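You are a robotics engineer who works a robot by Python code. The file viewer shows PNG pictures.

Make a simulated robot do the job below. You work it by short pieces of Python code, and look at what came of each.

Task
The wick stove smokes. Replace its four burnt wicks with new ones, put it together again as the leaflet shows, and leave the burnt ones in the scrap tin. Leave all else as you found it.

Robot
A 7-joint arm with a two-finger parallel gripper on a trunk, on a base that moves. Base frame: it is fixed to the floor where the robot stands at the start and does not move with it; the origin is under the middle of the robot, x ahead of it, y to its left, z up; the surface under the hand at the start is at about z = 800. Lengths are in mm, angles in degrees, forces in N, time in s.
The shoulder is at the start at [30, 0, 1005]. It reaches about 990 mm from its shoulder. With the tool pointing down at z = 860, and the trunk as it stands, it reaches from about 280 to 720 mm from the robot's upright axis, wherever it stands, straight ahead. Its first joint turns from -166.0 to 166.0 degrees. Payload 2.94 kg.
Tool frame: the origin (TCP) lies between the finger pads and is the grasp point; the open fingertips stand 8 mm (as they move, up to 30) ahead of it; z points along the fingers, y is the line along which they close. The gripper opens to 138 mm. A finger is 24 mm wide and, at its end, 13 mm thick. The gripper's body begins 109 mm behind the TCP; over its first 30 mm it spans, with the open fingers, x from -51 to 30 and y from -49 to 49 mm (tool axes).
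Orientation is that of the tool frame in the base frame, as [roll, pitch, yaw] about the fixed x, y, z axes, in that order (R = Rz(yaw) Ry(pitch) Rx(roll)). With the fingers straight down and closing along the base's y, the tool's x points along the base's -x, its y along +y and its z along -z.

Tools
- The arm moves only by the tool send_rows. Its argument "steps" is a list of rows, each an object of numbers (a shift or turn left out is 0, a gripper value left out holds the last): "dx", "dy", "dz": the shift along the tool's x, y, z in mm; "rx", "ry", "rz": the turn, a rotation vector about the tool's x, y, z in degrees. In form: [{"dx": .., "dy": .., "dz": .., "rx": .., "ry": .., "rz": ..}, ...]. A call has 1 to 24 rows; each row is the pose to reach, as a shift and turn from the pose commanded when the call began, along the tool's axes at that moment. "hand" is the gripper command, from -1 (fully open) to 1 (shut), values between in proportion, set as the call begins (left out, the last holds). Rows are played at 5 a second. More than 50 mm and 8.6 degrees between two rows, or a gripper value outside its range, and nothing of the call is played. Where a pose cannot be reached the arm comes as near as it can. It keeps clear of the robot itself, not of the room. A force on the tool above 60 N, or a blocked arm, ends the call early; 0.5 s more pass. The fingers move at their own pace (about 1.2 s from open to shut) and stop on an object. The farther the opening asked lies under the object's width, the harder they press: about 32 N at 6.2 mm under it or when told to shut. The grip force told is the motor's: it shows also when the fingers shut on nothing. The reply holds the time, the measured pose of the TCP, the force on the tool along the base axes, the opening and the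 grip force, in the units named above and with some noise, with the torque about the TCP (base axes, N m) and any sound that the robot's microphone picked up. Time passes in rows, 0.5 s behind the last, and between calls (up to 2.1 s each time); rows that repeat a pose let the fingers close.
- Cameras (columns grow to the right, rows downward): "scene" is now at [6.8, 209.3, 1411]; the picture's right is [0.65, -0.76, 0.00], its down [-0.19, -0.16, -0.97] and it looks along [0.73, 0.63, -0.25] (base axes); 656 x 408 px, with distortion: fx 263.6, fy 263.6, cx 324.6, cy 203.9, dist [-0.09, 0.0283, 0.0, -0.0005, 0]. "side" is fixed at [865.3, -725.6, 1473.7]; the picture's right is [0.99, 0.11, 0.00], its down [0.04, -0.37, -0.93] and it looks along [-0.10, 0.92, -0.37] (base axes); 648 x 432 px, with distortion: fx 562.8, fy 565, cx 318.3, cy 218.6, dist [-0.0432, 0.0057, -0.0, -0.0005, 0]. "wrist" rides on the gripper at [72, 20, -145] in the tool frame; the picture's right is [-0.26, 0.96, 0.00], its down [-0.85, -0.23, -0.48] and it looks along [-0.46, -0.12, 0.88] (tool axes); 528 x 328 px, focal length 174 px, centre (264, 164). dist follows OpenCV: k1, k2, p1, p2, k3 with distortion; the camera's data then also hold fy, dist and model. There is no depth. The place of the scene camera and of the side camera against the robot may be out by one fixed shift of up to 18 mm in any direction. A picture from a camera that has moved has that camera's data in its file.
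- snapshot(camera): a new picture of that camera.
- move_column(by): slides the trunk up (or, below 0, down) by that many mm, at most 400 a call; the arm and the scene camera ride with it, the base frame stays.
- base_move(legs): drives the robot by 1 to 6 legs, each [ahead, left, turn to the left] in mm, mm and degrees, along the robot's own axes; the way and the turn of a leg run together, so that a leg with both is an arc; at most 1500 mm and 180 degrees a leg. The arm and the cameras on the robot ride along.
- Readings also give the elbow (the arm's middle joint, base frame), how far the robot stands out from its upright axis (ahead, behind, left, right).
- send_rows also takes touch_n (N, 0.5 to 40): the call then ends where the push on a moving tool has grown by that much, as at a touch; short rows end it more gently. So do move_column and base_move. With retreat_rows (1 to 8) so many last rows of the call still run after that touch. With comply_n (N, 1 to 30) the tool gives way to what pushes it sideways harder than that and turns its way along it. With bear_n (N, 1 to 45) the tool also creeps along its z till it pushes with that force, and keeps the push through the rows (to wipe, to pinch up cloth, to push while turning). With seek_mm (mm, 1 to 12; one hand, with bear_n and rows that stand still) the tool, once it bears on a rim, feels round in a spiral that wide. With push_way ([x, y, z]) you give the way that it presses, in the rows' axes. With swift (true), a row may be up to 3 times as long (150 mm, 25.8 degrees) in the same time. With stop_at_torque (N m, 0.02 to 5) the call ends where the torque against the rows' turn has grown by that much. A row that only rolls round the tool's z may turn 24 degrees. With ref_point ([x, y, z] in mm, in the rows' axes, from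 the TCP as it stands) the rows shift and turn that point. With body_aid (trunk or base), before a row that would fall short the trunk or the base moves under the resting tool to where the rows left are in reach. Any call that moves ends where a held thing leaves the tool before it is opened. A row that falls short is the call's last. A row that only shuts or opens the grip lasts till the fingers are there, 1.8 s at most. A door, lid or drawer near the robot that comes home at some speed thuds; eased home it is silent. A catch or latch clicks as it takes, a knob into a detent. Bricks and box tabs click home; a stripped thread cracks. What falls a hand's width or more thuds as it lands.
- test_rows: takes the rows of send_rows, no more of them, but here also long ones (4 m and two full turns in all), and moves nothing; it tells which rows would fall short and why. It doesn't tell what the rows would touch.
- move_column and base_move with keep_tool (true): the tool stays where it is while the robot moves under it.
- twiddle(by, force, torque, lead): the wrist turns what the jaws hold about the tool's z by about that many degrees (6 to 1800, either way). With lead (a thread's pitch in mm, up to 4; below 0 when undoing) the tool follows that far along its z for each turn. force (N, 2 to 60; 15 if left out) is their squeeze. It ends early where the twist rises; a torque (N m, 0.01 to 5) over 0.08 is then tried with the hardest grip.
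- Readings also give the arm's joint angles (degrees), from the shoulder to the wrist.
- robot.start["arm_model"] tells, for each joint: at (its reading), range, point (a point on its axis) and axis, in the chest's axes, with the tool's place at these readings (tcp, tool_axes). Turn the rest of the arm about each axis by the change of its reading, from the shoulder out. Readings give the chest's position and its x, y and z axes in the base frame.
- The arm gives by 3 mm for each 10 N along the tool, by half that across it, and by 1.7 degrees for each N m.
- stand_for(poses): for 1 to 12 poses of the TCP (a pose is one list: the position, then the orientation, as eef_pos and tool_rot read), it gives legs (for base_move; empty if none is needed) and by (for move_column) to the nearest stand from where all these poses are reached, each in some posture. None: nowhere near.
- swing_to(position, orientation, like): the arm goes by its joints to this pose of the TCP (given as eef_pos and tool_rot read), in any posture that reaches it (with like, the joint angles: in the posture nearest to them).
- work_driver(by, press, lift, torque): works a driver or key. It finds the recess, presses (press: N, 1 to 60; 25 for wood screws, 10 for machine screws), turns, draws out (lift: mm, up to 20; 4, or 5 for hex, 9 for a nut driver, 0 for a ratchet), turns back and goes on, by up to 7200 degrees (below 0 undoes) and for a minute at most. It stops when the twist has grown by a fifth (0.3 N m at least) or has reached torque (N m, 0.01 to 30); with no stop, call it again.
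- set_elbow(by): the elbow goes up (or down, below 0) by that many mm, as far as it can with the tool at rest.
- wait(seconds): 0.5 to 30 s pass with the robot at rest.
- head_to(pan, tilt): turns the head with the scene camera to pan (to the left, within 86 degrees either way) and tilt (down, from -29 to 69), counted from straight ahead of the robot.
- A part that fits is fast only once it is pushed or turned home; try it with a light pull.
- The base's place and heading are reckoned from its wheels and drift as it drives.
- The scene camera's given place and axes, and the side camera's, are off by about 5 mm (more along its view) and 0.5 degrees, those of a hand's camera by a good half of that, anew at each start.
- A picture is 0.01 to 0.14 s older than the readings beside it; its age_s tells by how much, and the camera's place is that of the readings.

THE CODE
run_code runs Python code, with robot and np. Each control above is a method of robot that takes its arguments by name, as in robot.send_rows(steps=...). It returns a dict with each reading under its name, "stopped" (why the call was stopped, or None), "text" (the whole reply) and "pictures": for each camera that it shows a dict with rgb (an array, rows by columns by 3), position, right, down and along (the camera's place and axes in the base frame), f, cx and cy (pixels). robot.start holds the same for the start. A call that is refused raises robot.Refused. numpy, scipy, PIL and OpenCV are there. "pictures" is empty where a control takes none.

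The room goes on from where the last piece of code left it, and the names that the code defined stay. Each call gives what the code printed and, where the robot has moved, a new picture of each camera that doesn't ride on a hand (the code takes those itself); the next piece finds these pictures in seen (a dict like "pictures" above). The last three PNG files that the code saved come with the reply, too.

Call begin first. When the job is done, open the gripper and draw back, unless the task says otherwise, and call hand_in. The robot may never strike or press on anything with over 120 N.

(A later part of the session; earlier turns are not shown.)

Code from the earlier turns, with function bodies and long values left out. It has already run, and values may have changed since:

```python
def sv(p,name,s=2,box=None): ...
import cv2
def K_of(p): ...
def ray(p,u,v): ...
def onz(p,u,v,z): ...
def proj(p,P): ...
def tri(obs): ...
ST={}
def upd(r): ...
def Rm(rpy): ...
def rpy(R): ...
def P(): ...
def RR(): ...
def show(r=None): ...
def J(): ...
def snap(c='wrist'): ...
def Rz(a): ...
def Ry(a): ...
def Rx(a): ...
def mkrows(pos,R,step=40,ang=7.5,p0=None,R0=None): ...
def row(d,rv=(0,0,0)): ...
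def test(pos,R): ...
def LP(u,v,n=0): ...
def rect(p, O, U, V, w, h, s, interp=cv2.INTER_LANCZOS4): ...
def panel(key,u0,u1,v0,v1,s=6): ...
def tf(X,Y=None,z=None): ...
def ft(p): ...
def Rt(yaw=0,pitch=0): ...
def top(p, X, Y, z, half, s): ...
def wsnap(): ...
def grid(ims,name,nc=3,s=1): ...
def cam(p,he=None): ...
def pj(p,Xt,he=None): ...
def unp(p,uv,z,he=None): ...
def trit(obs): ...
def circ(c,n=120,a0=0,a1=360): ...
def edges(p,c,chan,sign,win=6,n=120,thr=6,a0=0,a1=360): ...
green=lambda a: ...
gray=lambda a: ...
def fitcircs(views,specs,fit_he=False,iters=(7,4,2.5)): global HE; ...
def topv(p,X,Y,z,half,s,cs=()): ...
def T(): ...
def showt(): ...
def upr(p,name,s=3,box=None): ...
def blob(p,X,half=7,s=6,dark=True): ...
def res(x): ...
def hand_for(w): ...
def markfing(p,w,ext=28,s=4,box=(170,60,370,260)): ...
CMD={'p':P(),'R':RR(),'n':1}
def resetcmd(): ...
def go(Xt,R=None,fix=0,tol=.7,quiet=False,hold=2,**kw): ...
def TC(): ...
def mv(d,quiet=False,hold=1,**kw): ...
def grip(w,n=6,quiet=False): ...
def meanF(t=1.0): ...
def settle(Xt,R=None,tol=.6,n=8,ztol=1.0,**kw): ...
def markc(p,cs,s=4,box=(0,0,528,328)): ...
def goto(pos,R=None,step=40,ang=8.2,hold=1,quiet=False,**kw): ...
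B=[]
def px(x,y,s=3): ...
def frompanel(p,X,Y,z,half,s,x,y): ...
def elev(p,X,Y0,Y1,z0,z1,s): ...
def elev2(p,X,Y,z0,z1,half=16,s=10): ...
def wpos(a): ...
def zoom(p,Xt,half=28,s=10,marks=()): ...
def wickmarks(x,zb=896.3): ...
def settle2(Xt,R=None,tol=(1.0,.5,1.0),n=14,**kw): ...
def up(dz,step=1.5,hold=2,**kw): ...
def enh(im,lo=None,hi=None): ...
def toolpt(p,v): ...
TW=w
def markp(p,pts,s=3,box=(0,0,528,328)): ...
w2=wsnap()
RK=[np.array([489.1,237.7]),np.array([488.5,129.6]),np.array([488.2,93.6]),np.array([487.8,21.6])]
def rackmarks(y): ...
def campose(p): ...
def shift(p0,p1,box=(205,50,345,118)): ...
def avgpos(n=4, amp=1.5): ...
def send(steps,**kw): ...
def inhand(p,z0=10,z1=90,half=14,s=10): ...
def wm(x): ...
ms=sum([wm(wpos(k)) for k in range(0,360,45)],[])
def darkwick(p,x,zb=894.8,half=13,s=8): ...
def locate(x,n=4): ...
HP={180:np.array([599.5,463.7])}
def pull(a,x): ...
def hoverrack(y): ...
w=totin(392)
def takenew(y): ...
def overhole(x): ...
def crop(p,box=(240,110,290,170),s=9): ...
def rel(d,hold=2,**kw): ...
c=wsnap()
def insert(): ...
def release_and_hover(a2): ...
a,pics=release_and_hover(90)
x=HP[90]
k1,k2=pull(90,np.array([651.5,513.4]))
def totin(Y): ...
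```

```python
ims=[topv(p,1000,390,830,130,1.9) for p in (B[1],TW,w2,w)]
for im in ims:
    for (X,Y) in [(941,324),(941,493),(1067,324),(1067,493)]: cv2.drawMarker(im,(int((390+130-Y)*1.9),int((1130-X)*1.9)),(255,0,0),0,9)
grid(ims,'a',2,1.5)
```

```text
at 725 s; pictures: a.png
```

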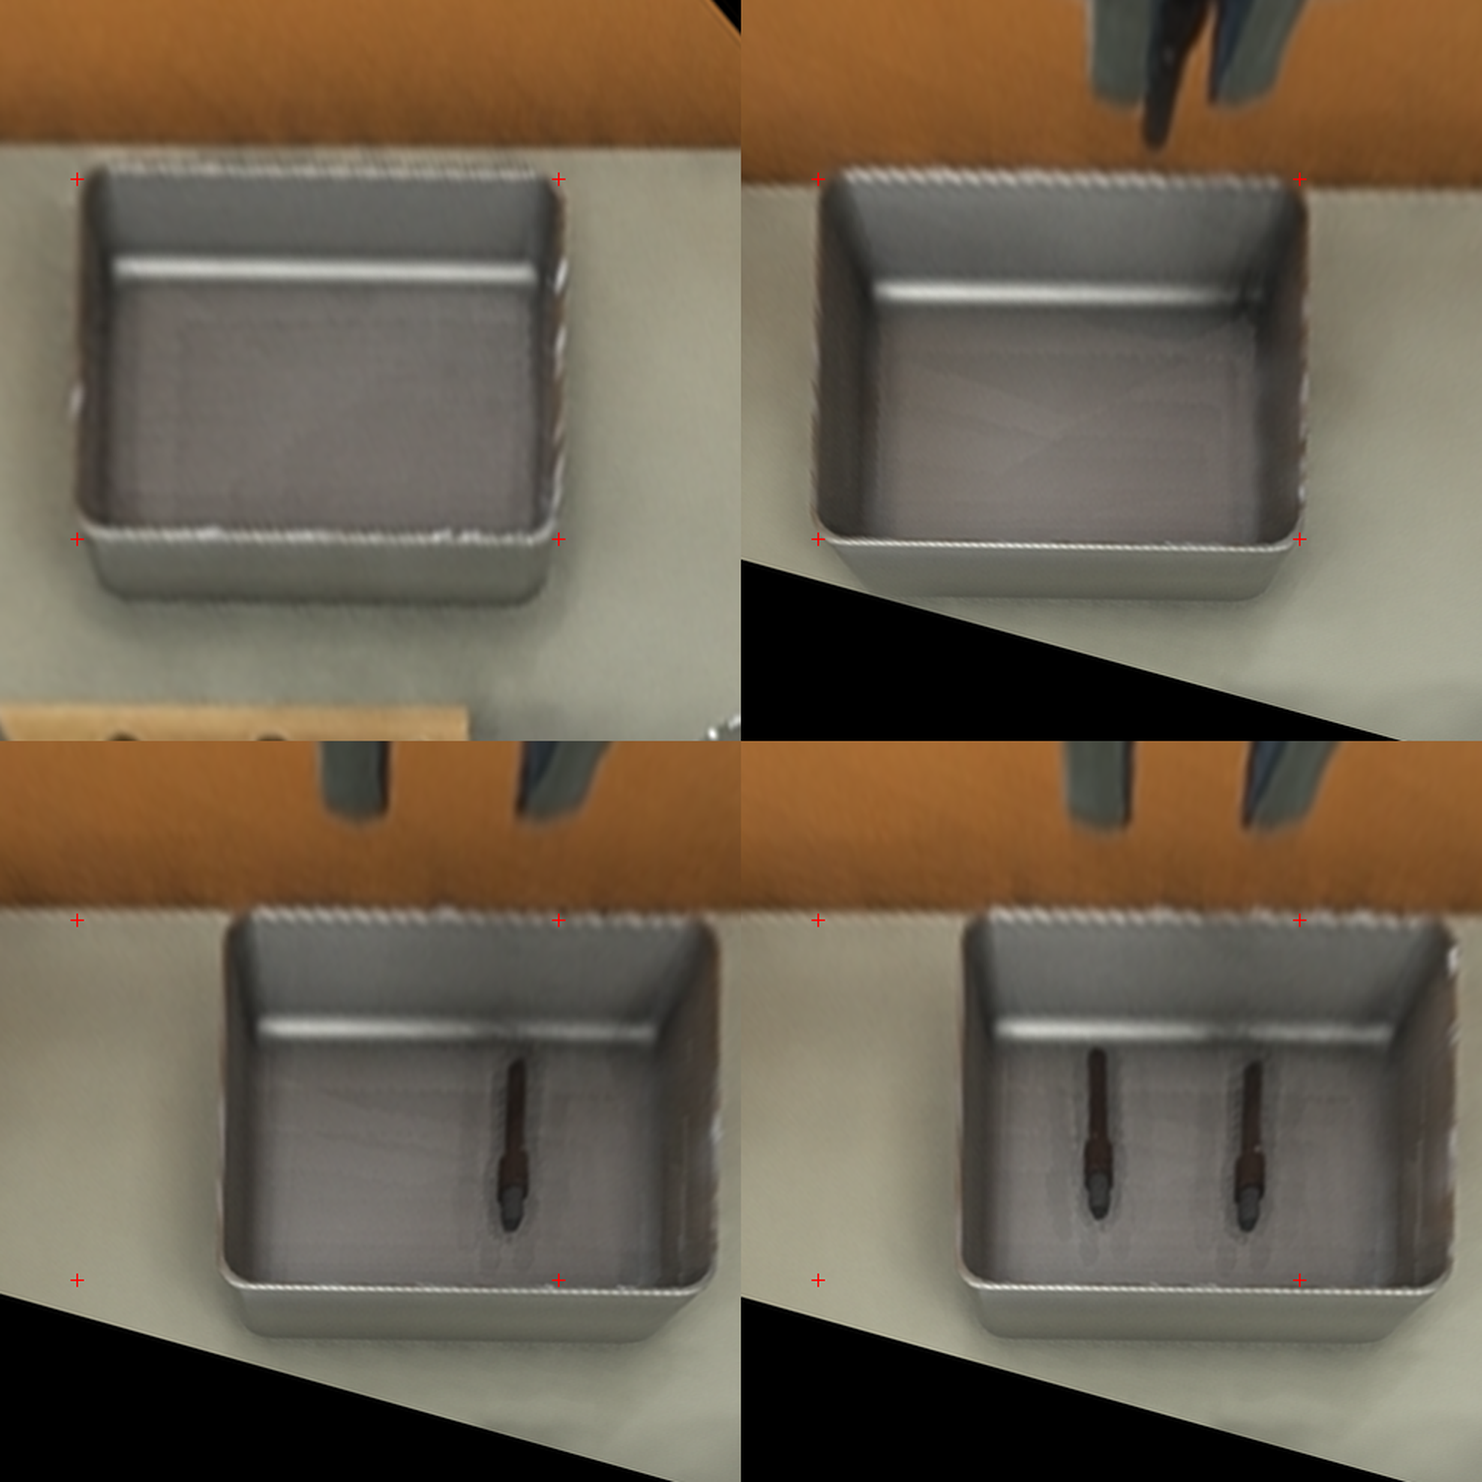

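```python
def totin1(Y):
    t=TC(); go([t[0],t[1],1125],Rt(0),step=20,quiet=True,hold=0)
    go([760,380,1130],Rt(0,15),step=30,quiet=True,hold=0)
    go([930,370,1040],Rt(0,40),step=30,quiet=True,hold=0)
    go([980,Y,925],Rt(0,40),step=15); w=wsnap(); tinview(w); return w
def tinview(*ws,name='a'):
    ims=[topv(p,1000,390,830,140,2.2) for p in ws]
    for im in ims:
        for (X,Y) in [(941,324),(941,493),(1067,324),(1067,493)]: cv2.drawMarker(im,(int((390+140-Y)*2.2),int((1140-X)*2.2)),(255,0,0),0,9)
    grid(ims,name,len(ims))
def totin2(Y):
    go([983,Y,868],Rt(0,40),step=4,touch_n=2.5);J()
    grip(22,n=5,quiet=True)
    go([975,370,930],Rt(0,40),step=12,quiet=True); w=wsnap(); tinview(w,name='w')
    go([930,370,1040],Rt(0,40),step=30,quiet=True,hold=0)
    go([760,340,1130],Rt(0,15),step=30,quiet=True,hold=0)
    return w
w=totin1(355)
```

```text
t 732.6 T [979.5 356.  925.4] e [  0.  -40.2   0.3] F [-0.2 -0.3  0.3] Tq [0.02, 0.04, -0.03] w 11.9 gf 31.8 stop None ['mean force: [-0.22, -0.22, -0.21]']
at 733 s; pictures: scene, side, a.png
```

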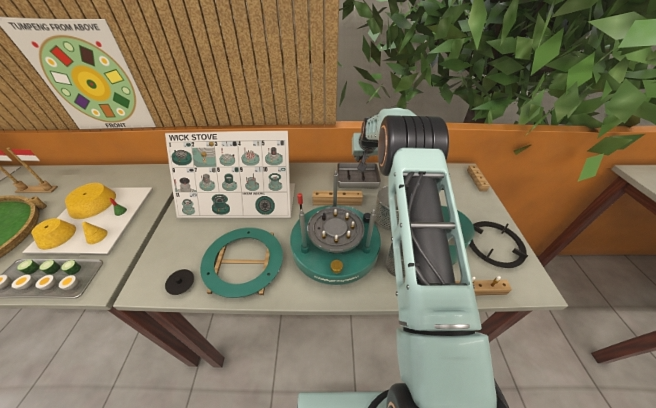

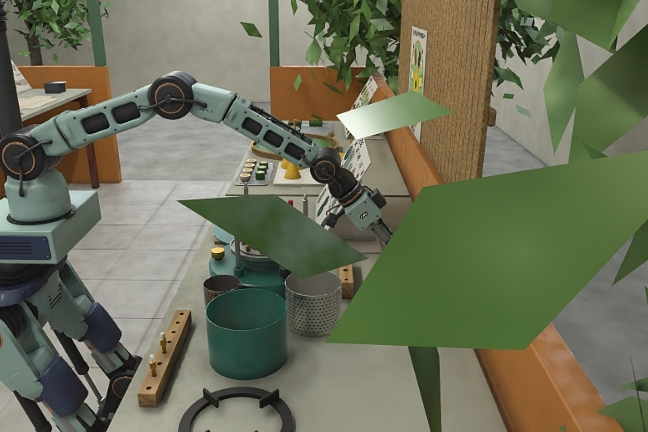

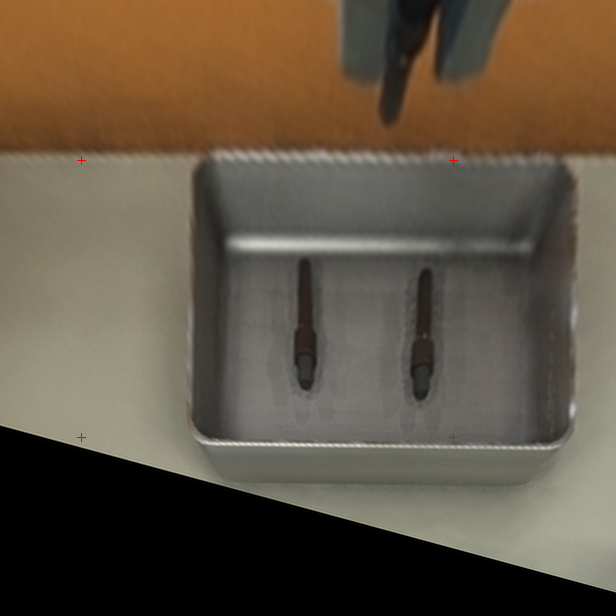

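```python
w=totin2(355)
y=RK[2]; pics=hoverrack(y)
grid([zoom(p,[*y,855],35,10,rackmarks(y)) for p in pics],'a',2)
```

```text
t 736.1 T [981.6 356.8 867.9] e [  0.1 -40.   -0.3] F [-0.4 -0.2  0. ] Tq [0.03, 0.01, 0.03] w 11.9 gf 31.6 stop None ['mean force: [0.23, -0.02, -0.45]']
J [1.4, 70.8, -0.3, 53.0, 4.3, 16.2, -5.0] elbow [453.7, 419.4, 1242.5] base [75.7, 384.7, 6.2] trunk [-376.0, 77.0]
[487.7  94.5 909. ]
at 751 s; pictures: scene, side, w.png, a.png
```

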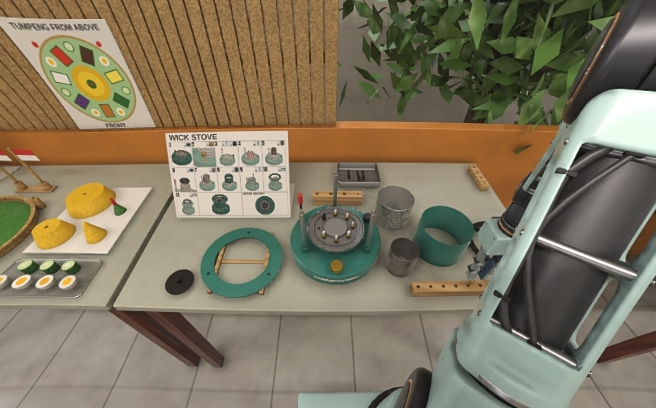

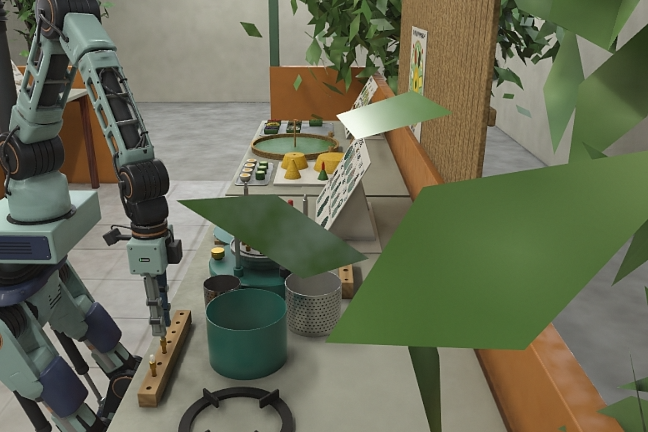

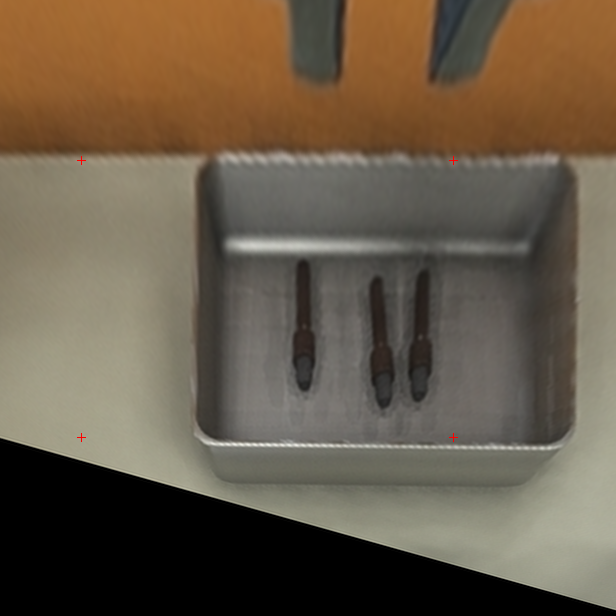

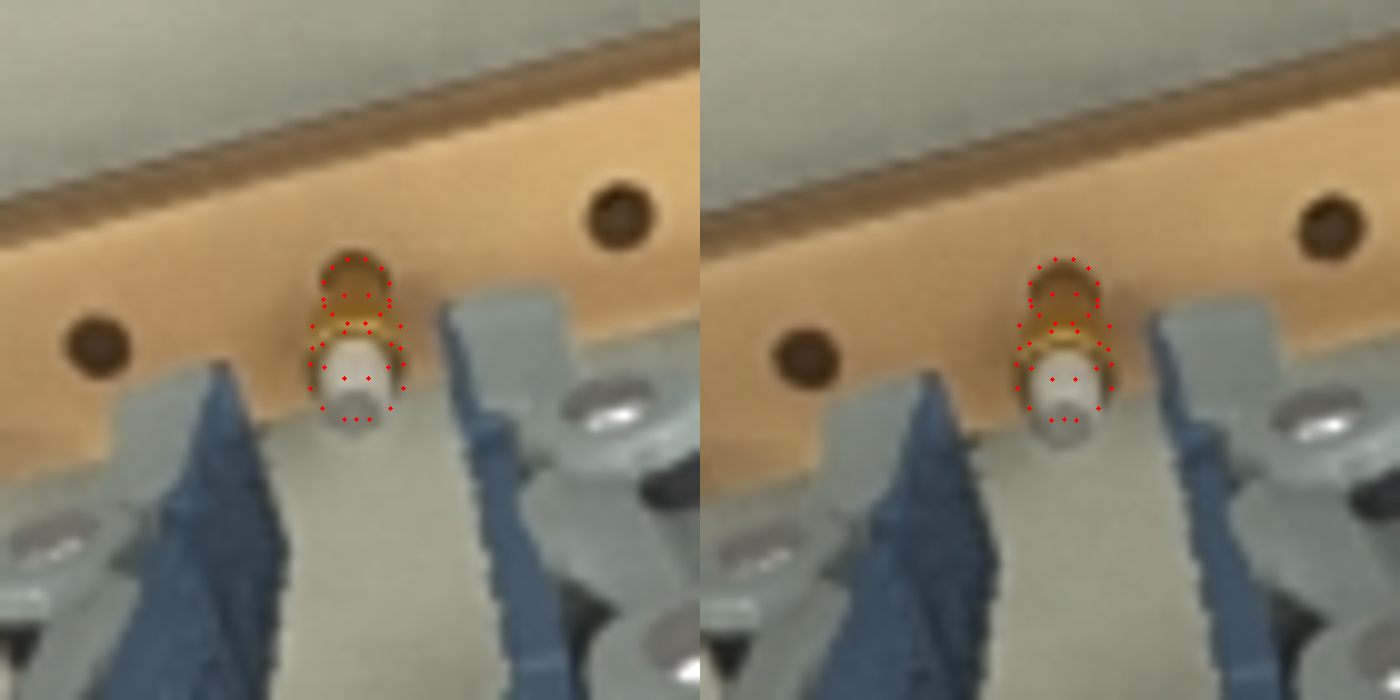

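```python
REF=c
takenew(np.array([487.9,93.4]))
x=np.array([650.7,513.4])
def overhole(x):
    go([*x,1120],Rt(0),step=30,quiet=True,hold=0)
    go([*x,1005],Rt(0),step=15,quiet=True,hold=1)
    go([*x,980],Rt(0),step=4,touch_n=2.5,quiet=True)
    e,pics=avgpos(2); print(e)
    go([*x,971],Rt(0),step=2,touch_n=2.5,quiet=True,hold=3)
    return pics+[wsnap()]
pics=overhole(x)
grid([crop(p,(245,115,285,170),10) for p in (REF,pics[1],pics[2])],'a',3); showt()
```

```text
t 756.6 T [487.9  93.6 881.2] e [-0.1  0.2 -0.2] F [-0.6  0.1  0.3] Tq [-0.01, 0.01, -0.01] w 12.1 gf 32.2 stop None ['mean force: [0.04, 0.05, 0.17]']
t 759.6 T [488.1  94.8 912.6] e [-0.1  0.2 -0.2] F [-0.1  0.9  0.7] Tq [-0.03, 0.02, -0.01] w 12.1 gf 32.0 stop None []
t 761.1 T [489.   95.2 954.3] e [-0.1  0.2 -0.2] F [0.2 0.3 0. ] Tq [-0.0, -0.01, -0.02] w 12.1 gf 32.4 stop None ['mean force: [-0.3, 0.32, 0.05]']
[651.6 514.  982. ]
t 774.2 T [649.6 514.4 972.2] e [-0.  0.  0.] F [-0.5  0.2 -0.1] Tq [0.02, -0.02, 0.01] w 12.1 gf 31.5 stop None ['mean force: [-0.15, -0.02, -0.33]']
at 774 s; pictures: scene, side, a.png
```

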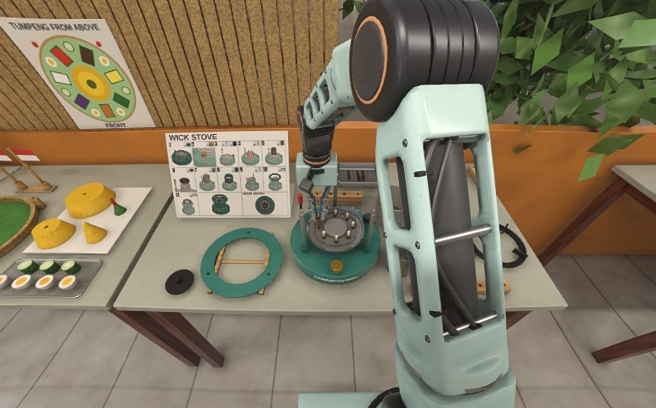

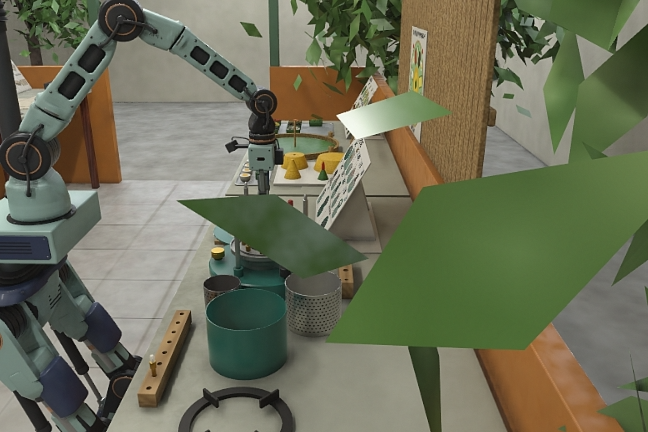

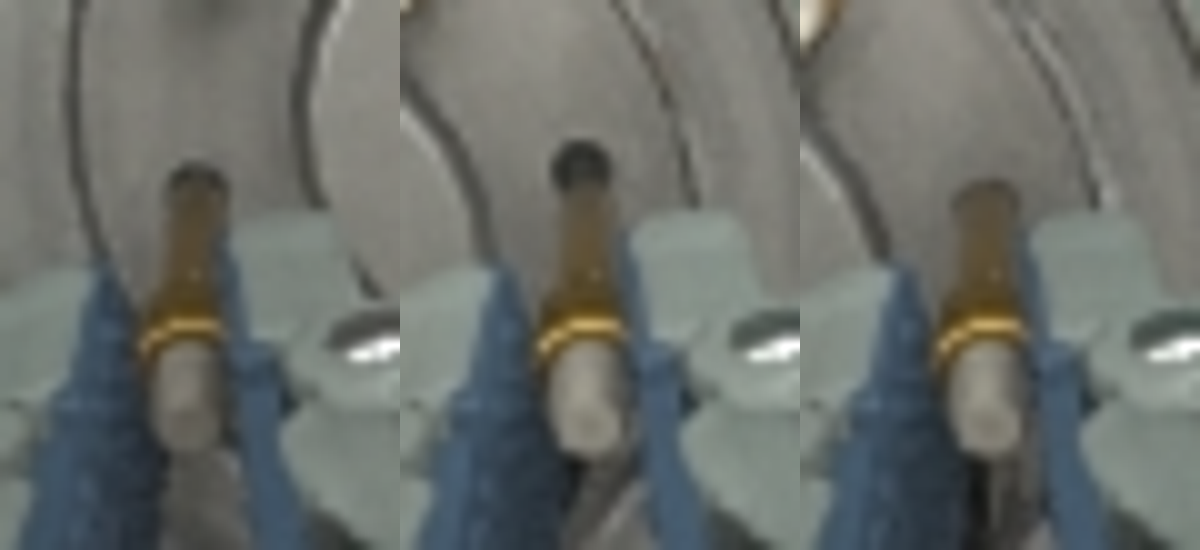

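```python
rel([1.8,-.9,-2]); c=wsnap(); showt()
grid([crop(p,(245,115,285,170),10) for p in (REF,c)],'a',2)
```

```text
t 774.9 T [651.7 513.6 968. ] e [-0.  0.  0.] F [ 0.2  0.4 -0.8] Tq [0.02, -0.0, -0.05] w 12.1 gf 31.8 stop None ['mean force: [0.42, 0.21, -0.29]']
at 775 s; pictures: scene, side, a.png
```

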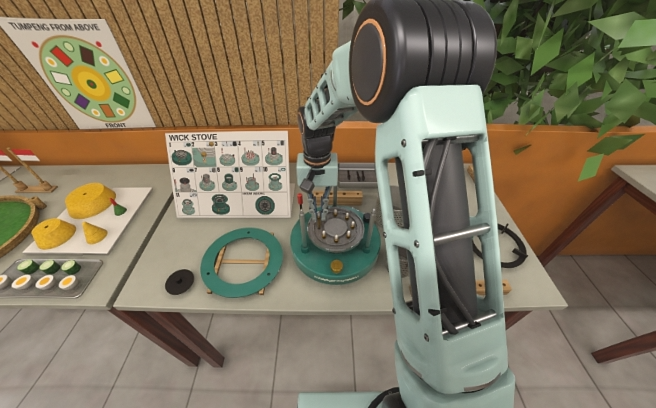

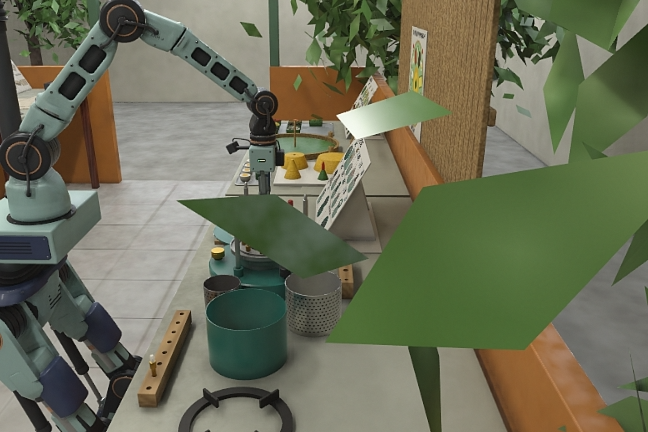

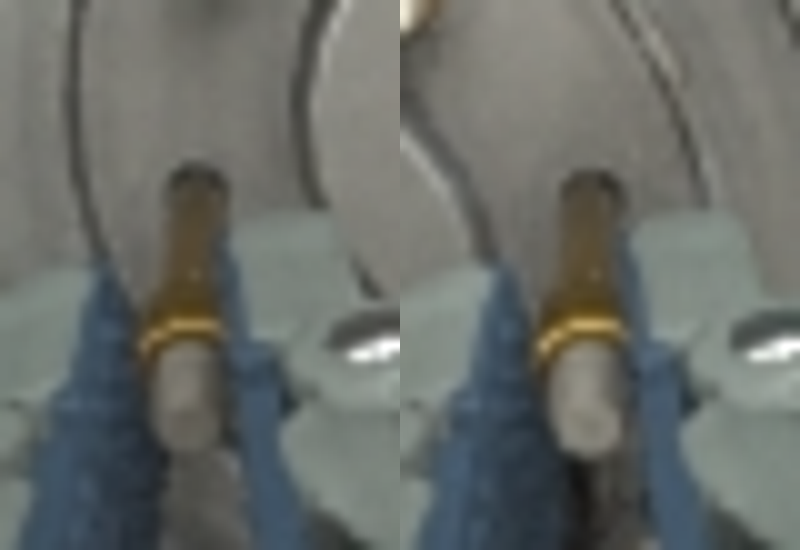

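```python
ok=insert(); a=wsnap(); print(ok)
grid([crop(p,(245,115,285,170),10) for p in (c,a)],'a',2)
```

```text
t 777.9 T [651.8 514.6 958.4] e [-0.1  0.   0. ] F [0.6 0.  0.3] Tq [0.0, 0.01, 0.01] w 12.1 gf 32.5 stop None []
t 781.1 T [650.9 514.7 938.6] e [-0.1  0.   0. ] F [-0.   1.4 -0.3] Tq [0.04, -0.02, 0.01] w 12.1 gf 31.6 stop None []
t 785.4 T [651.8 513.4 929.1] e [-0.  0.  0.] F [ 0.5 -0.2  1.1] Tq [-0.03, -0.01, 0.03] w 12.1 gf 31.8 stop stopped in row 19: the force on the tool changed by as much as was asked; the commanded pose now lies on the row's line, as far along as the tool got ["stopped in row 19: the force on the tool changed by as much as was asked; the commanded pose now lies on the row's line, as far along as the tool got"]
[0.4 0.2 0.2]
True
at 786 s; pictures: scene, side, a.png
```

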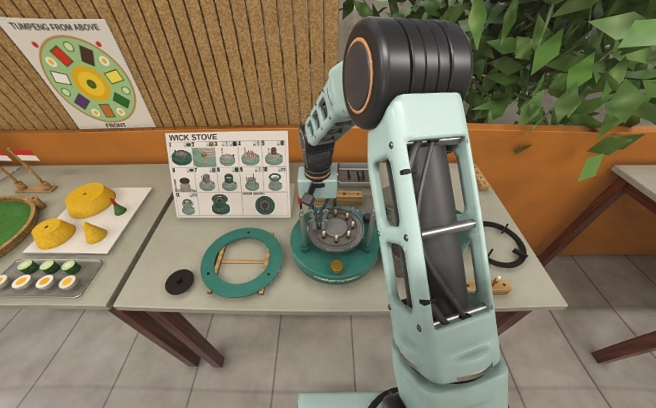

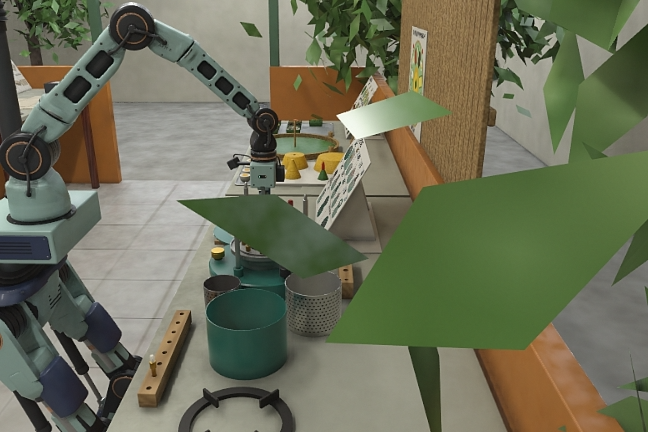

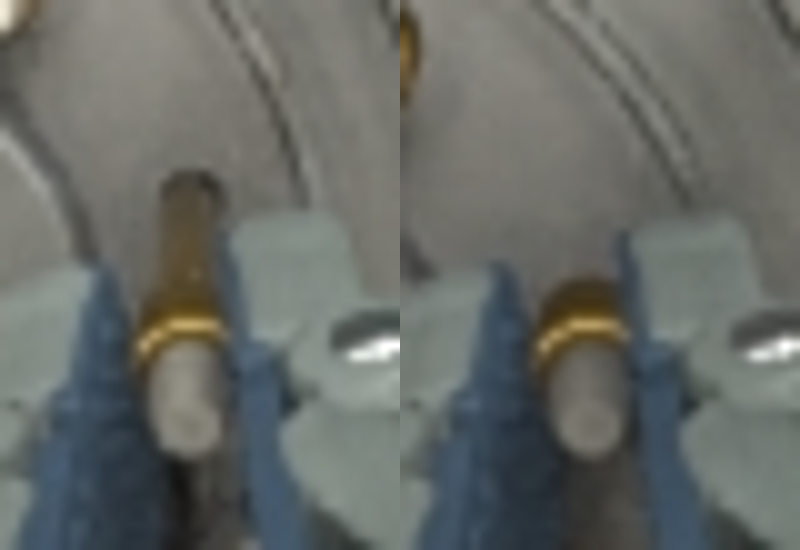

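```python
WR=50.0
a,pics=release_and_hover(45); x=HP[45]
ms=sum([wm(wpos(k)) for k in range(0,360,45)],[])
grid([zoom(a,[*wpos(90),910],45,8,ms),zoom(pics[-1],[*x,910],45,8,wm(x))],'a',2)
```

```text
t 787.1 T [651.  514.4 928.8] e [-0.1  0.   0.1] F [-0.   0.9  3.2] Tq [-0.07, -0.0, 0.0] w 21.4 gf 0.0 stop None ['mean force: [-0.5, 0.76, 2.54]']
t 789.5 T [652.  514.3 965.6] e [-0.  -0.1  0. ] F [-0.1  0.1  0.4] Tq [-0.01, 0.01, 0.02] w 21.4 gf 0.1 stop None ['mean force: [-0.27, 0.13, 0.52]']
abs [688.1 498.9] rel [687.8 498.7] sd [0.5 0.5] area [1.04, 1.12, 1.15, 1.07]
at 796 s; pictures: scene, side, a.png
```

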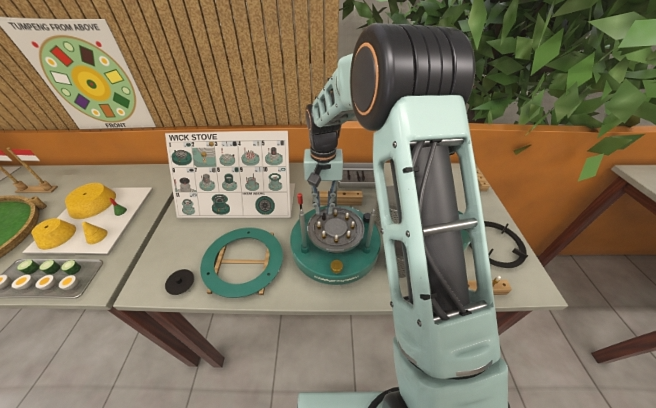

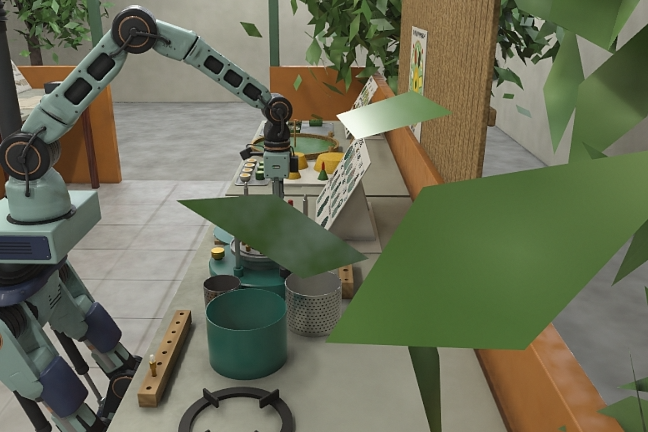

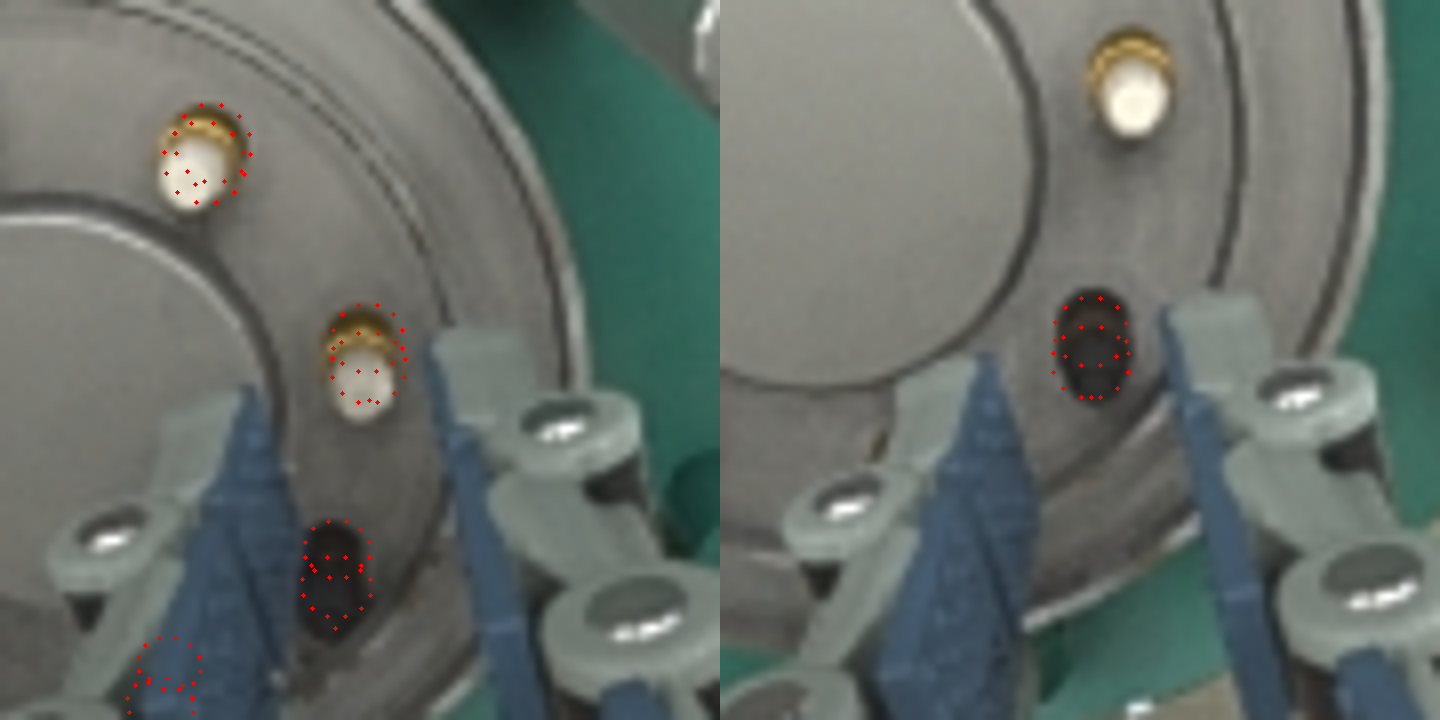

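```python
x=np.array([686.8,498.8])
k1,k2=pull(45,x); KK45=(k1,k2)
grid([zoom(k1,[*x,910],45,8),zoom(k2,[*x,940],45,8,[[*x,894.6,4.5]])],'b',2)
w=totin1(376)
```

```text
t 801.7 T [686.9 499.3 929.6] e [-0.2  0.  -0.1] F [-0.5  0.5  0.2] Tq [0.01, 0.03, 0.02] w 11.8 gf 31.5 stop None ['mean force: [0.05, -0.08, -0.09]']
t 806.1 T [687.2 500.4 973.4] e [-0.2  0.  -0.1] F [ 1.3  0.1 -0.3] Tq [0.0, 0.0, -0.02] w 11.8 gf 31.5 stop None []
t 807.9 T [ 686.3  498.2 1004.2] e [-0.2  0.  -0.1] F [ 0.3  0.4 -0.7] Tq [-0.02, 0.02, 0.01] w 11.8 gf 32.3 stop None ['mean force: [0.41, 0.26, 0.11]']
t 815.4 T [979.5 376.2 925.8] e [  0.3 -40.3  -0.2] F [-0.8 -0.3 -0.5] Tq [0.02, -0.01, 0.02] w 11.8 gf 31.9 stop None ['mean force: [-0.16, 0.06, -0.16]']
at 815 s; pictures: scene, side, b.png, a.png
```

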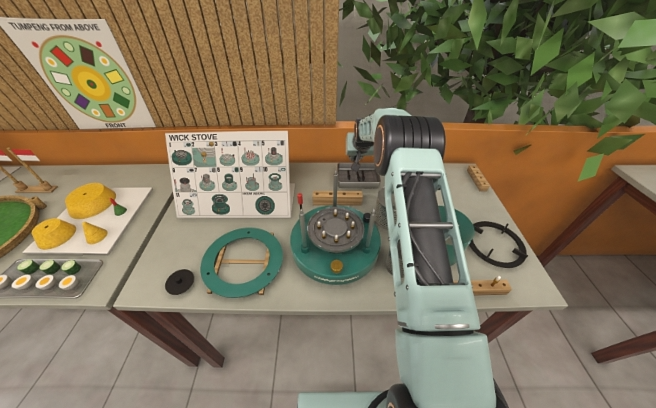

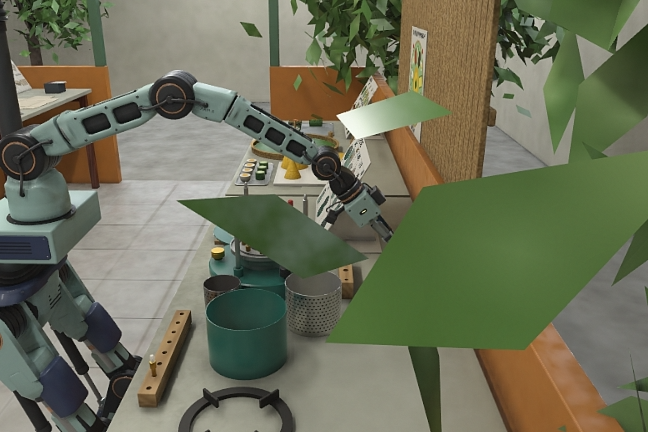

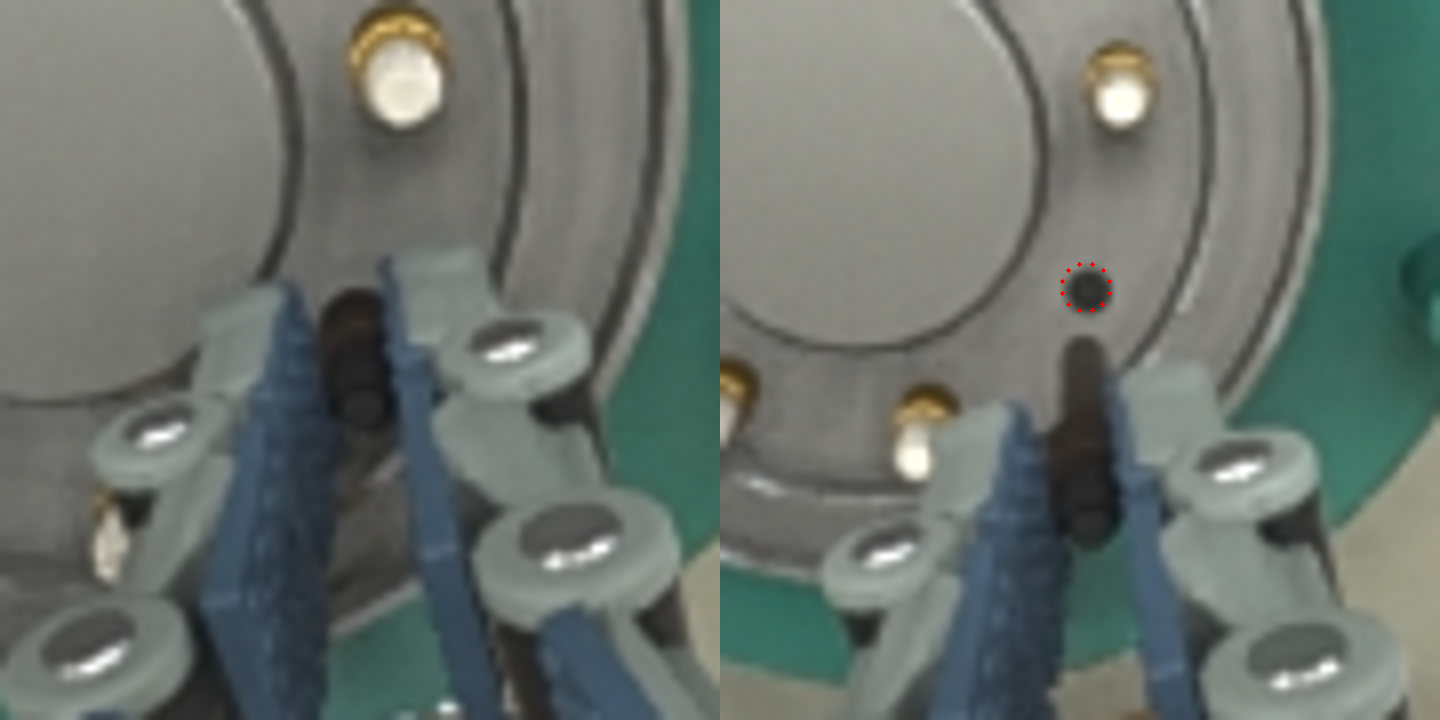

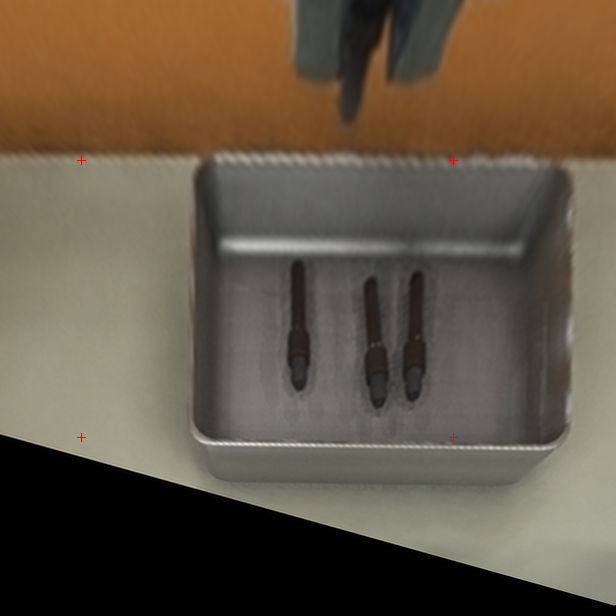

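```python
w=totin2(376)
y=RK[3]; pics=hoverrack(y)
grid([zoom(p,[*y,855],35,10,rackmarks(y)) for p in pics],'a',2)
```

```text
t 818.9 T [984.9 378.1 868. ] e [  0.3 -40.3  -0.2] F [ 0.   0.  -0.7] Tq [0.01, 0.03, 0.0] w 11.8 gf 32.0 stop None ['mean force: [0.11, 0.49, -0.45]']
J [0.5, 71.0, 1.7, 52.6, -3.0, 16.2, 1.8] elbow [453.1, 424.5, 1243.1] base [75.7, 384.7, 6.2] trunk [-376.0, 77.0]
[486.4  21.3 909.8]
at 834 s; pictures: scene, side, w.png, a.png
```

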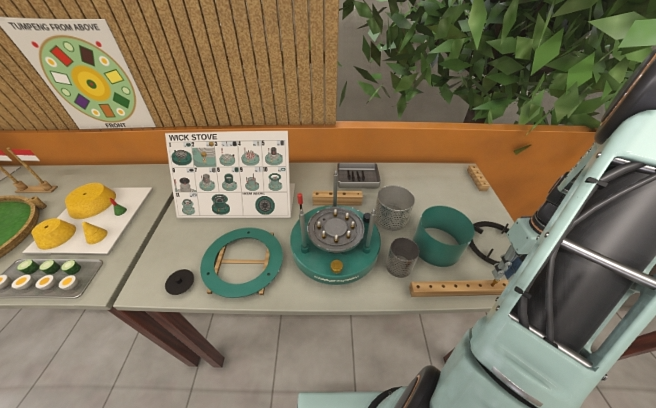

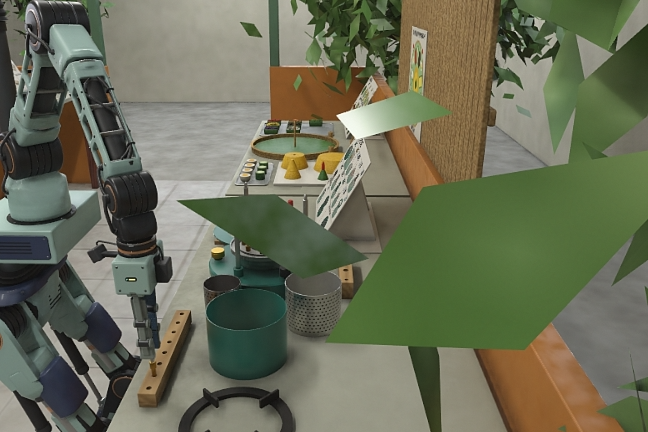

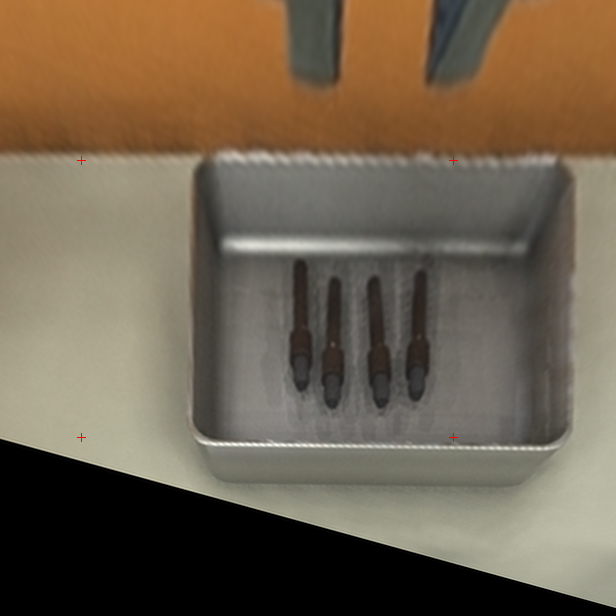

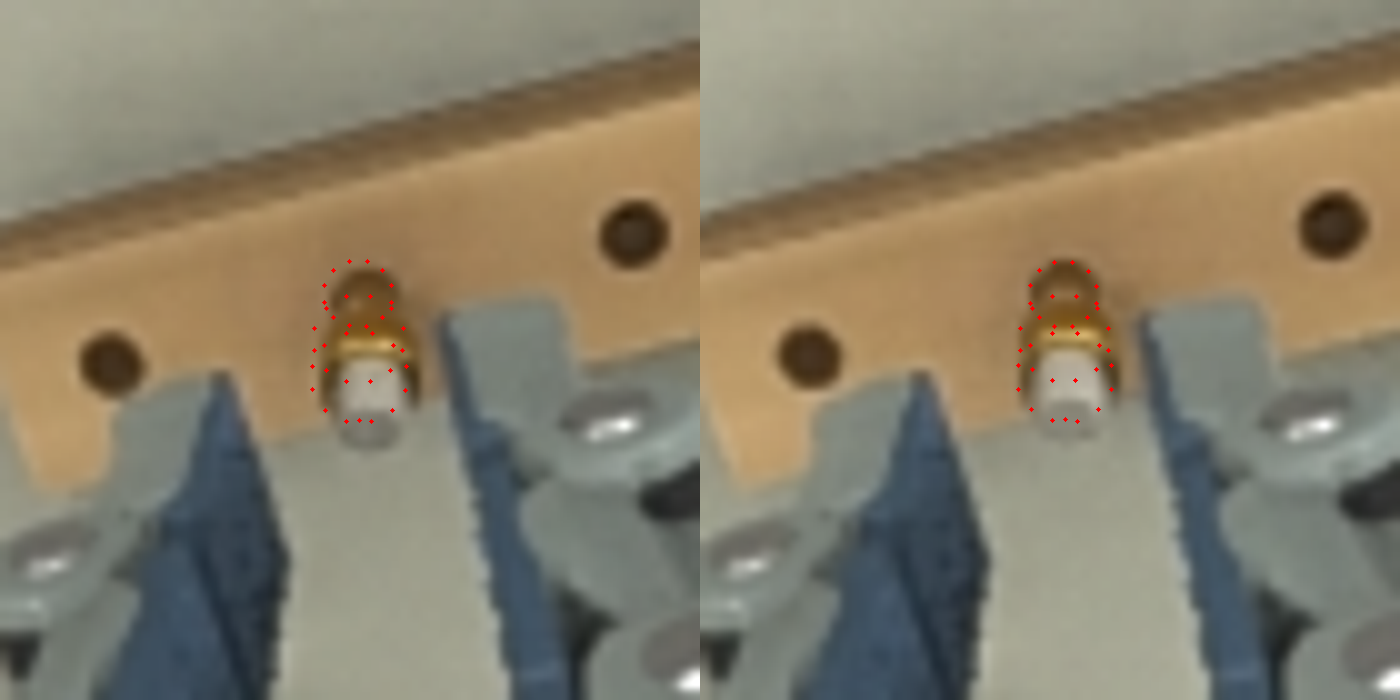

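```python
REF2=c
takenew(np.array([487.9,22.1]))
x=np.array([687.0,498.7])
pics=overhole(x)
grid([crop(p,(245,115,285,170),10) for p in (REF,REF2,pics[1],pics[2])],'a',4); showt()
```

```text
t 839.6 T [487.9  22.3 881.7] e [-0.  -0.1  0. ] F [ 0.6 -0.5  0.3] Tq [0.02, 0.01, 0.02] w 12.1 gf 32.3 stop None ['mean force: [-0.05, 0.1, 0.08]']
t 842.6 T [489.6  20.4 913.1] e [-0.1 -0.1  0. ] F [-0.7 -0.1  0. ] Tq [0.01, 0.01, 0.01] w 12.1 gf 31.7 stop None []
t 844.3 T [487.6  20.1 953.6] e [-0.  -0.1  0. ] F [ 0.3  0.9 -0.1] Tq [-0.04, -0.03, 0.03] w 12.1 gf 31.5 stop None ['mean force: [0.48, -0.05, 0.02]']
[688.6 497.8 980.3]
t 857.5 T [685.5 499.  972.3] e [-0.  0.  0.] F [0.7 0.1 0. ] Tq [-0.01, 0.01, -0.04] w 12.1 gf 31.4 stop None ['mean force: [-0.13, 0.11, -0.08]']
at 858 s; pictures: scene, side, a.png
```

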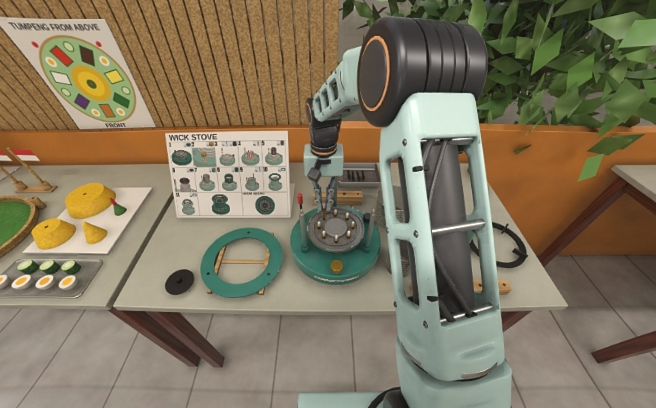

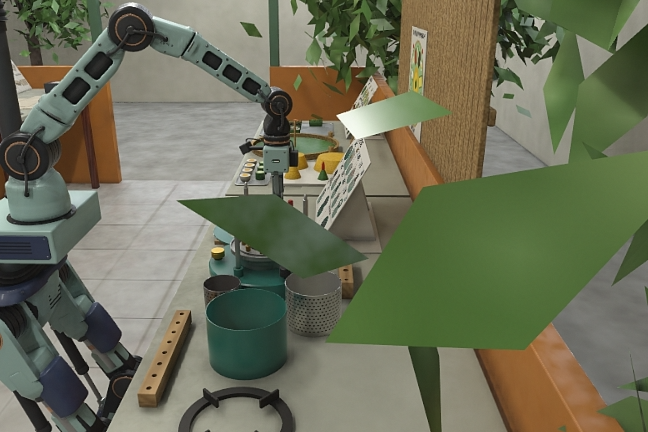

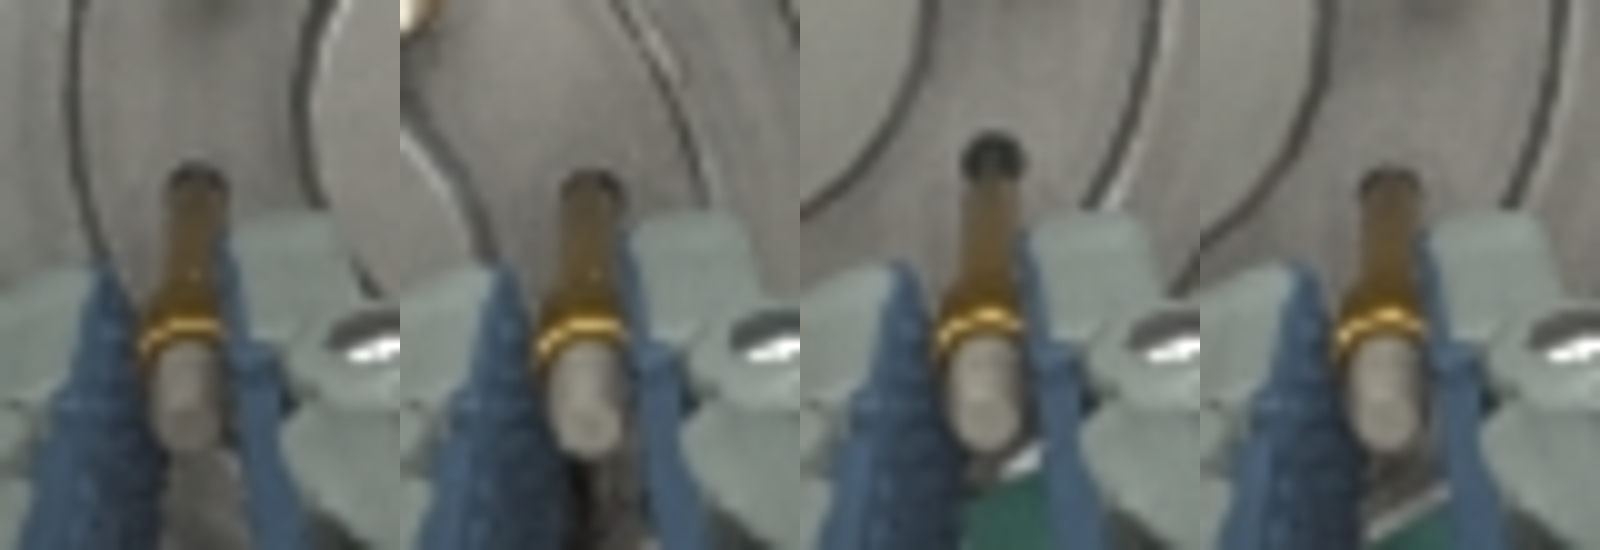

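```python
rel([1.1,-.4,-2]); c=wsnap(); showt()
ok=insert(); a=wsnap(); print(ok)
grid([crop(p,(245,115,285,170),10) for p in (REF2,c,a)],'a',3)
```

```text
t 858.2 T [687.4 497.7 971.8] e [-0.  0.  0.] F [-0.3 -0.2  0.3] Tq [0.0, 0.01, 0.01] w 12.1 gf 32.6 stop None ['mean force: [-0.06, -0.37, 0.06]']
t 861.2 T [688.  496.9 959.5] e [-0.  0.  0.] F [-0.1  0.  -1. ] Tq [-0.01, -0.02, 0.0] w 12.1 gf 31.6 stop None []
t 864.4 T [687.7 497.4 940.9] e [-0.  0.  0.] F [-0.3  0.2 -0.4] Tq [-0.0, -0.02, 0.03] w 12.1 gf 31.8 stop None []
t 868.7 T [688.  497.2 928.7] e [-0.  0.  0.] F [0.2 0.4 0.4] Tq [-0.03, 0.01, 0.0] w 12.1 gf 32.1 stop stopped in row 20: the force on the tool changed by as much as was asked; the commanded pose now lies on the row's line, as far along as the tool got ["stopped in row 20: the force on the tool changed by as much as was asked; the commanded pose now lies on the row's line, as far along as the tool got"]
[-0.2 -0.3  0.6]
True
at 869 s; pictures: scene, side, a.png
```

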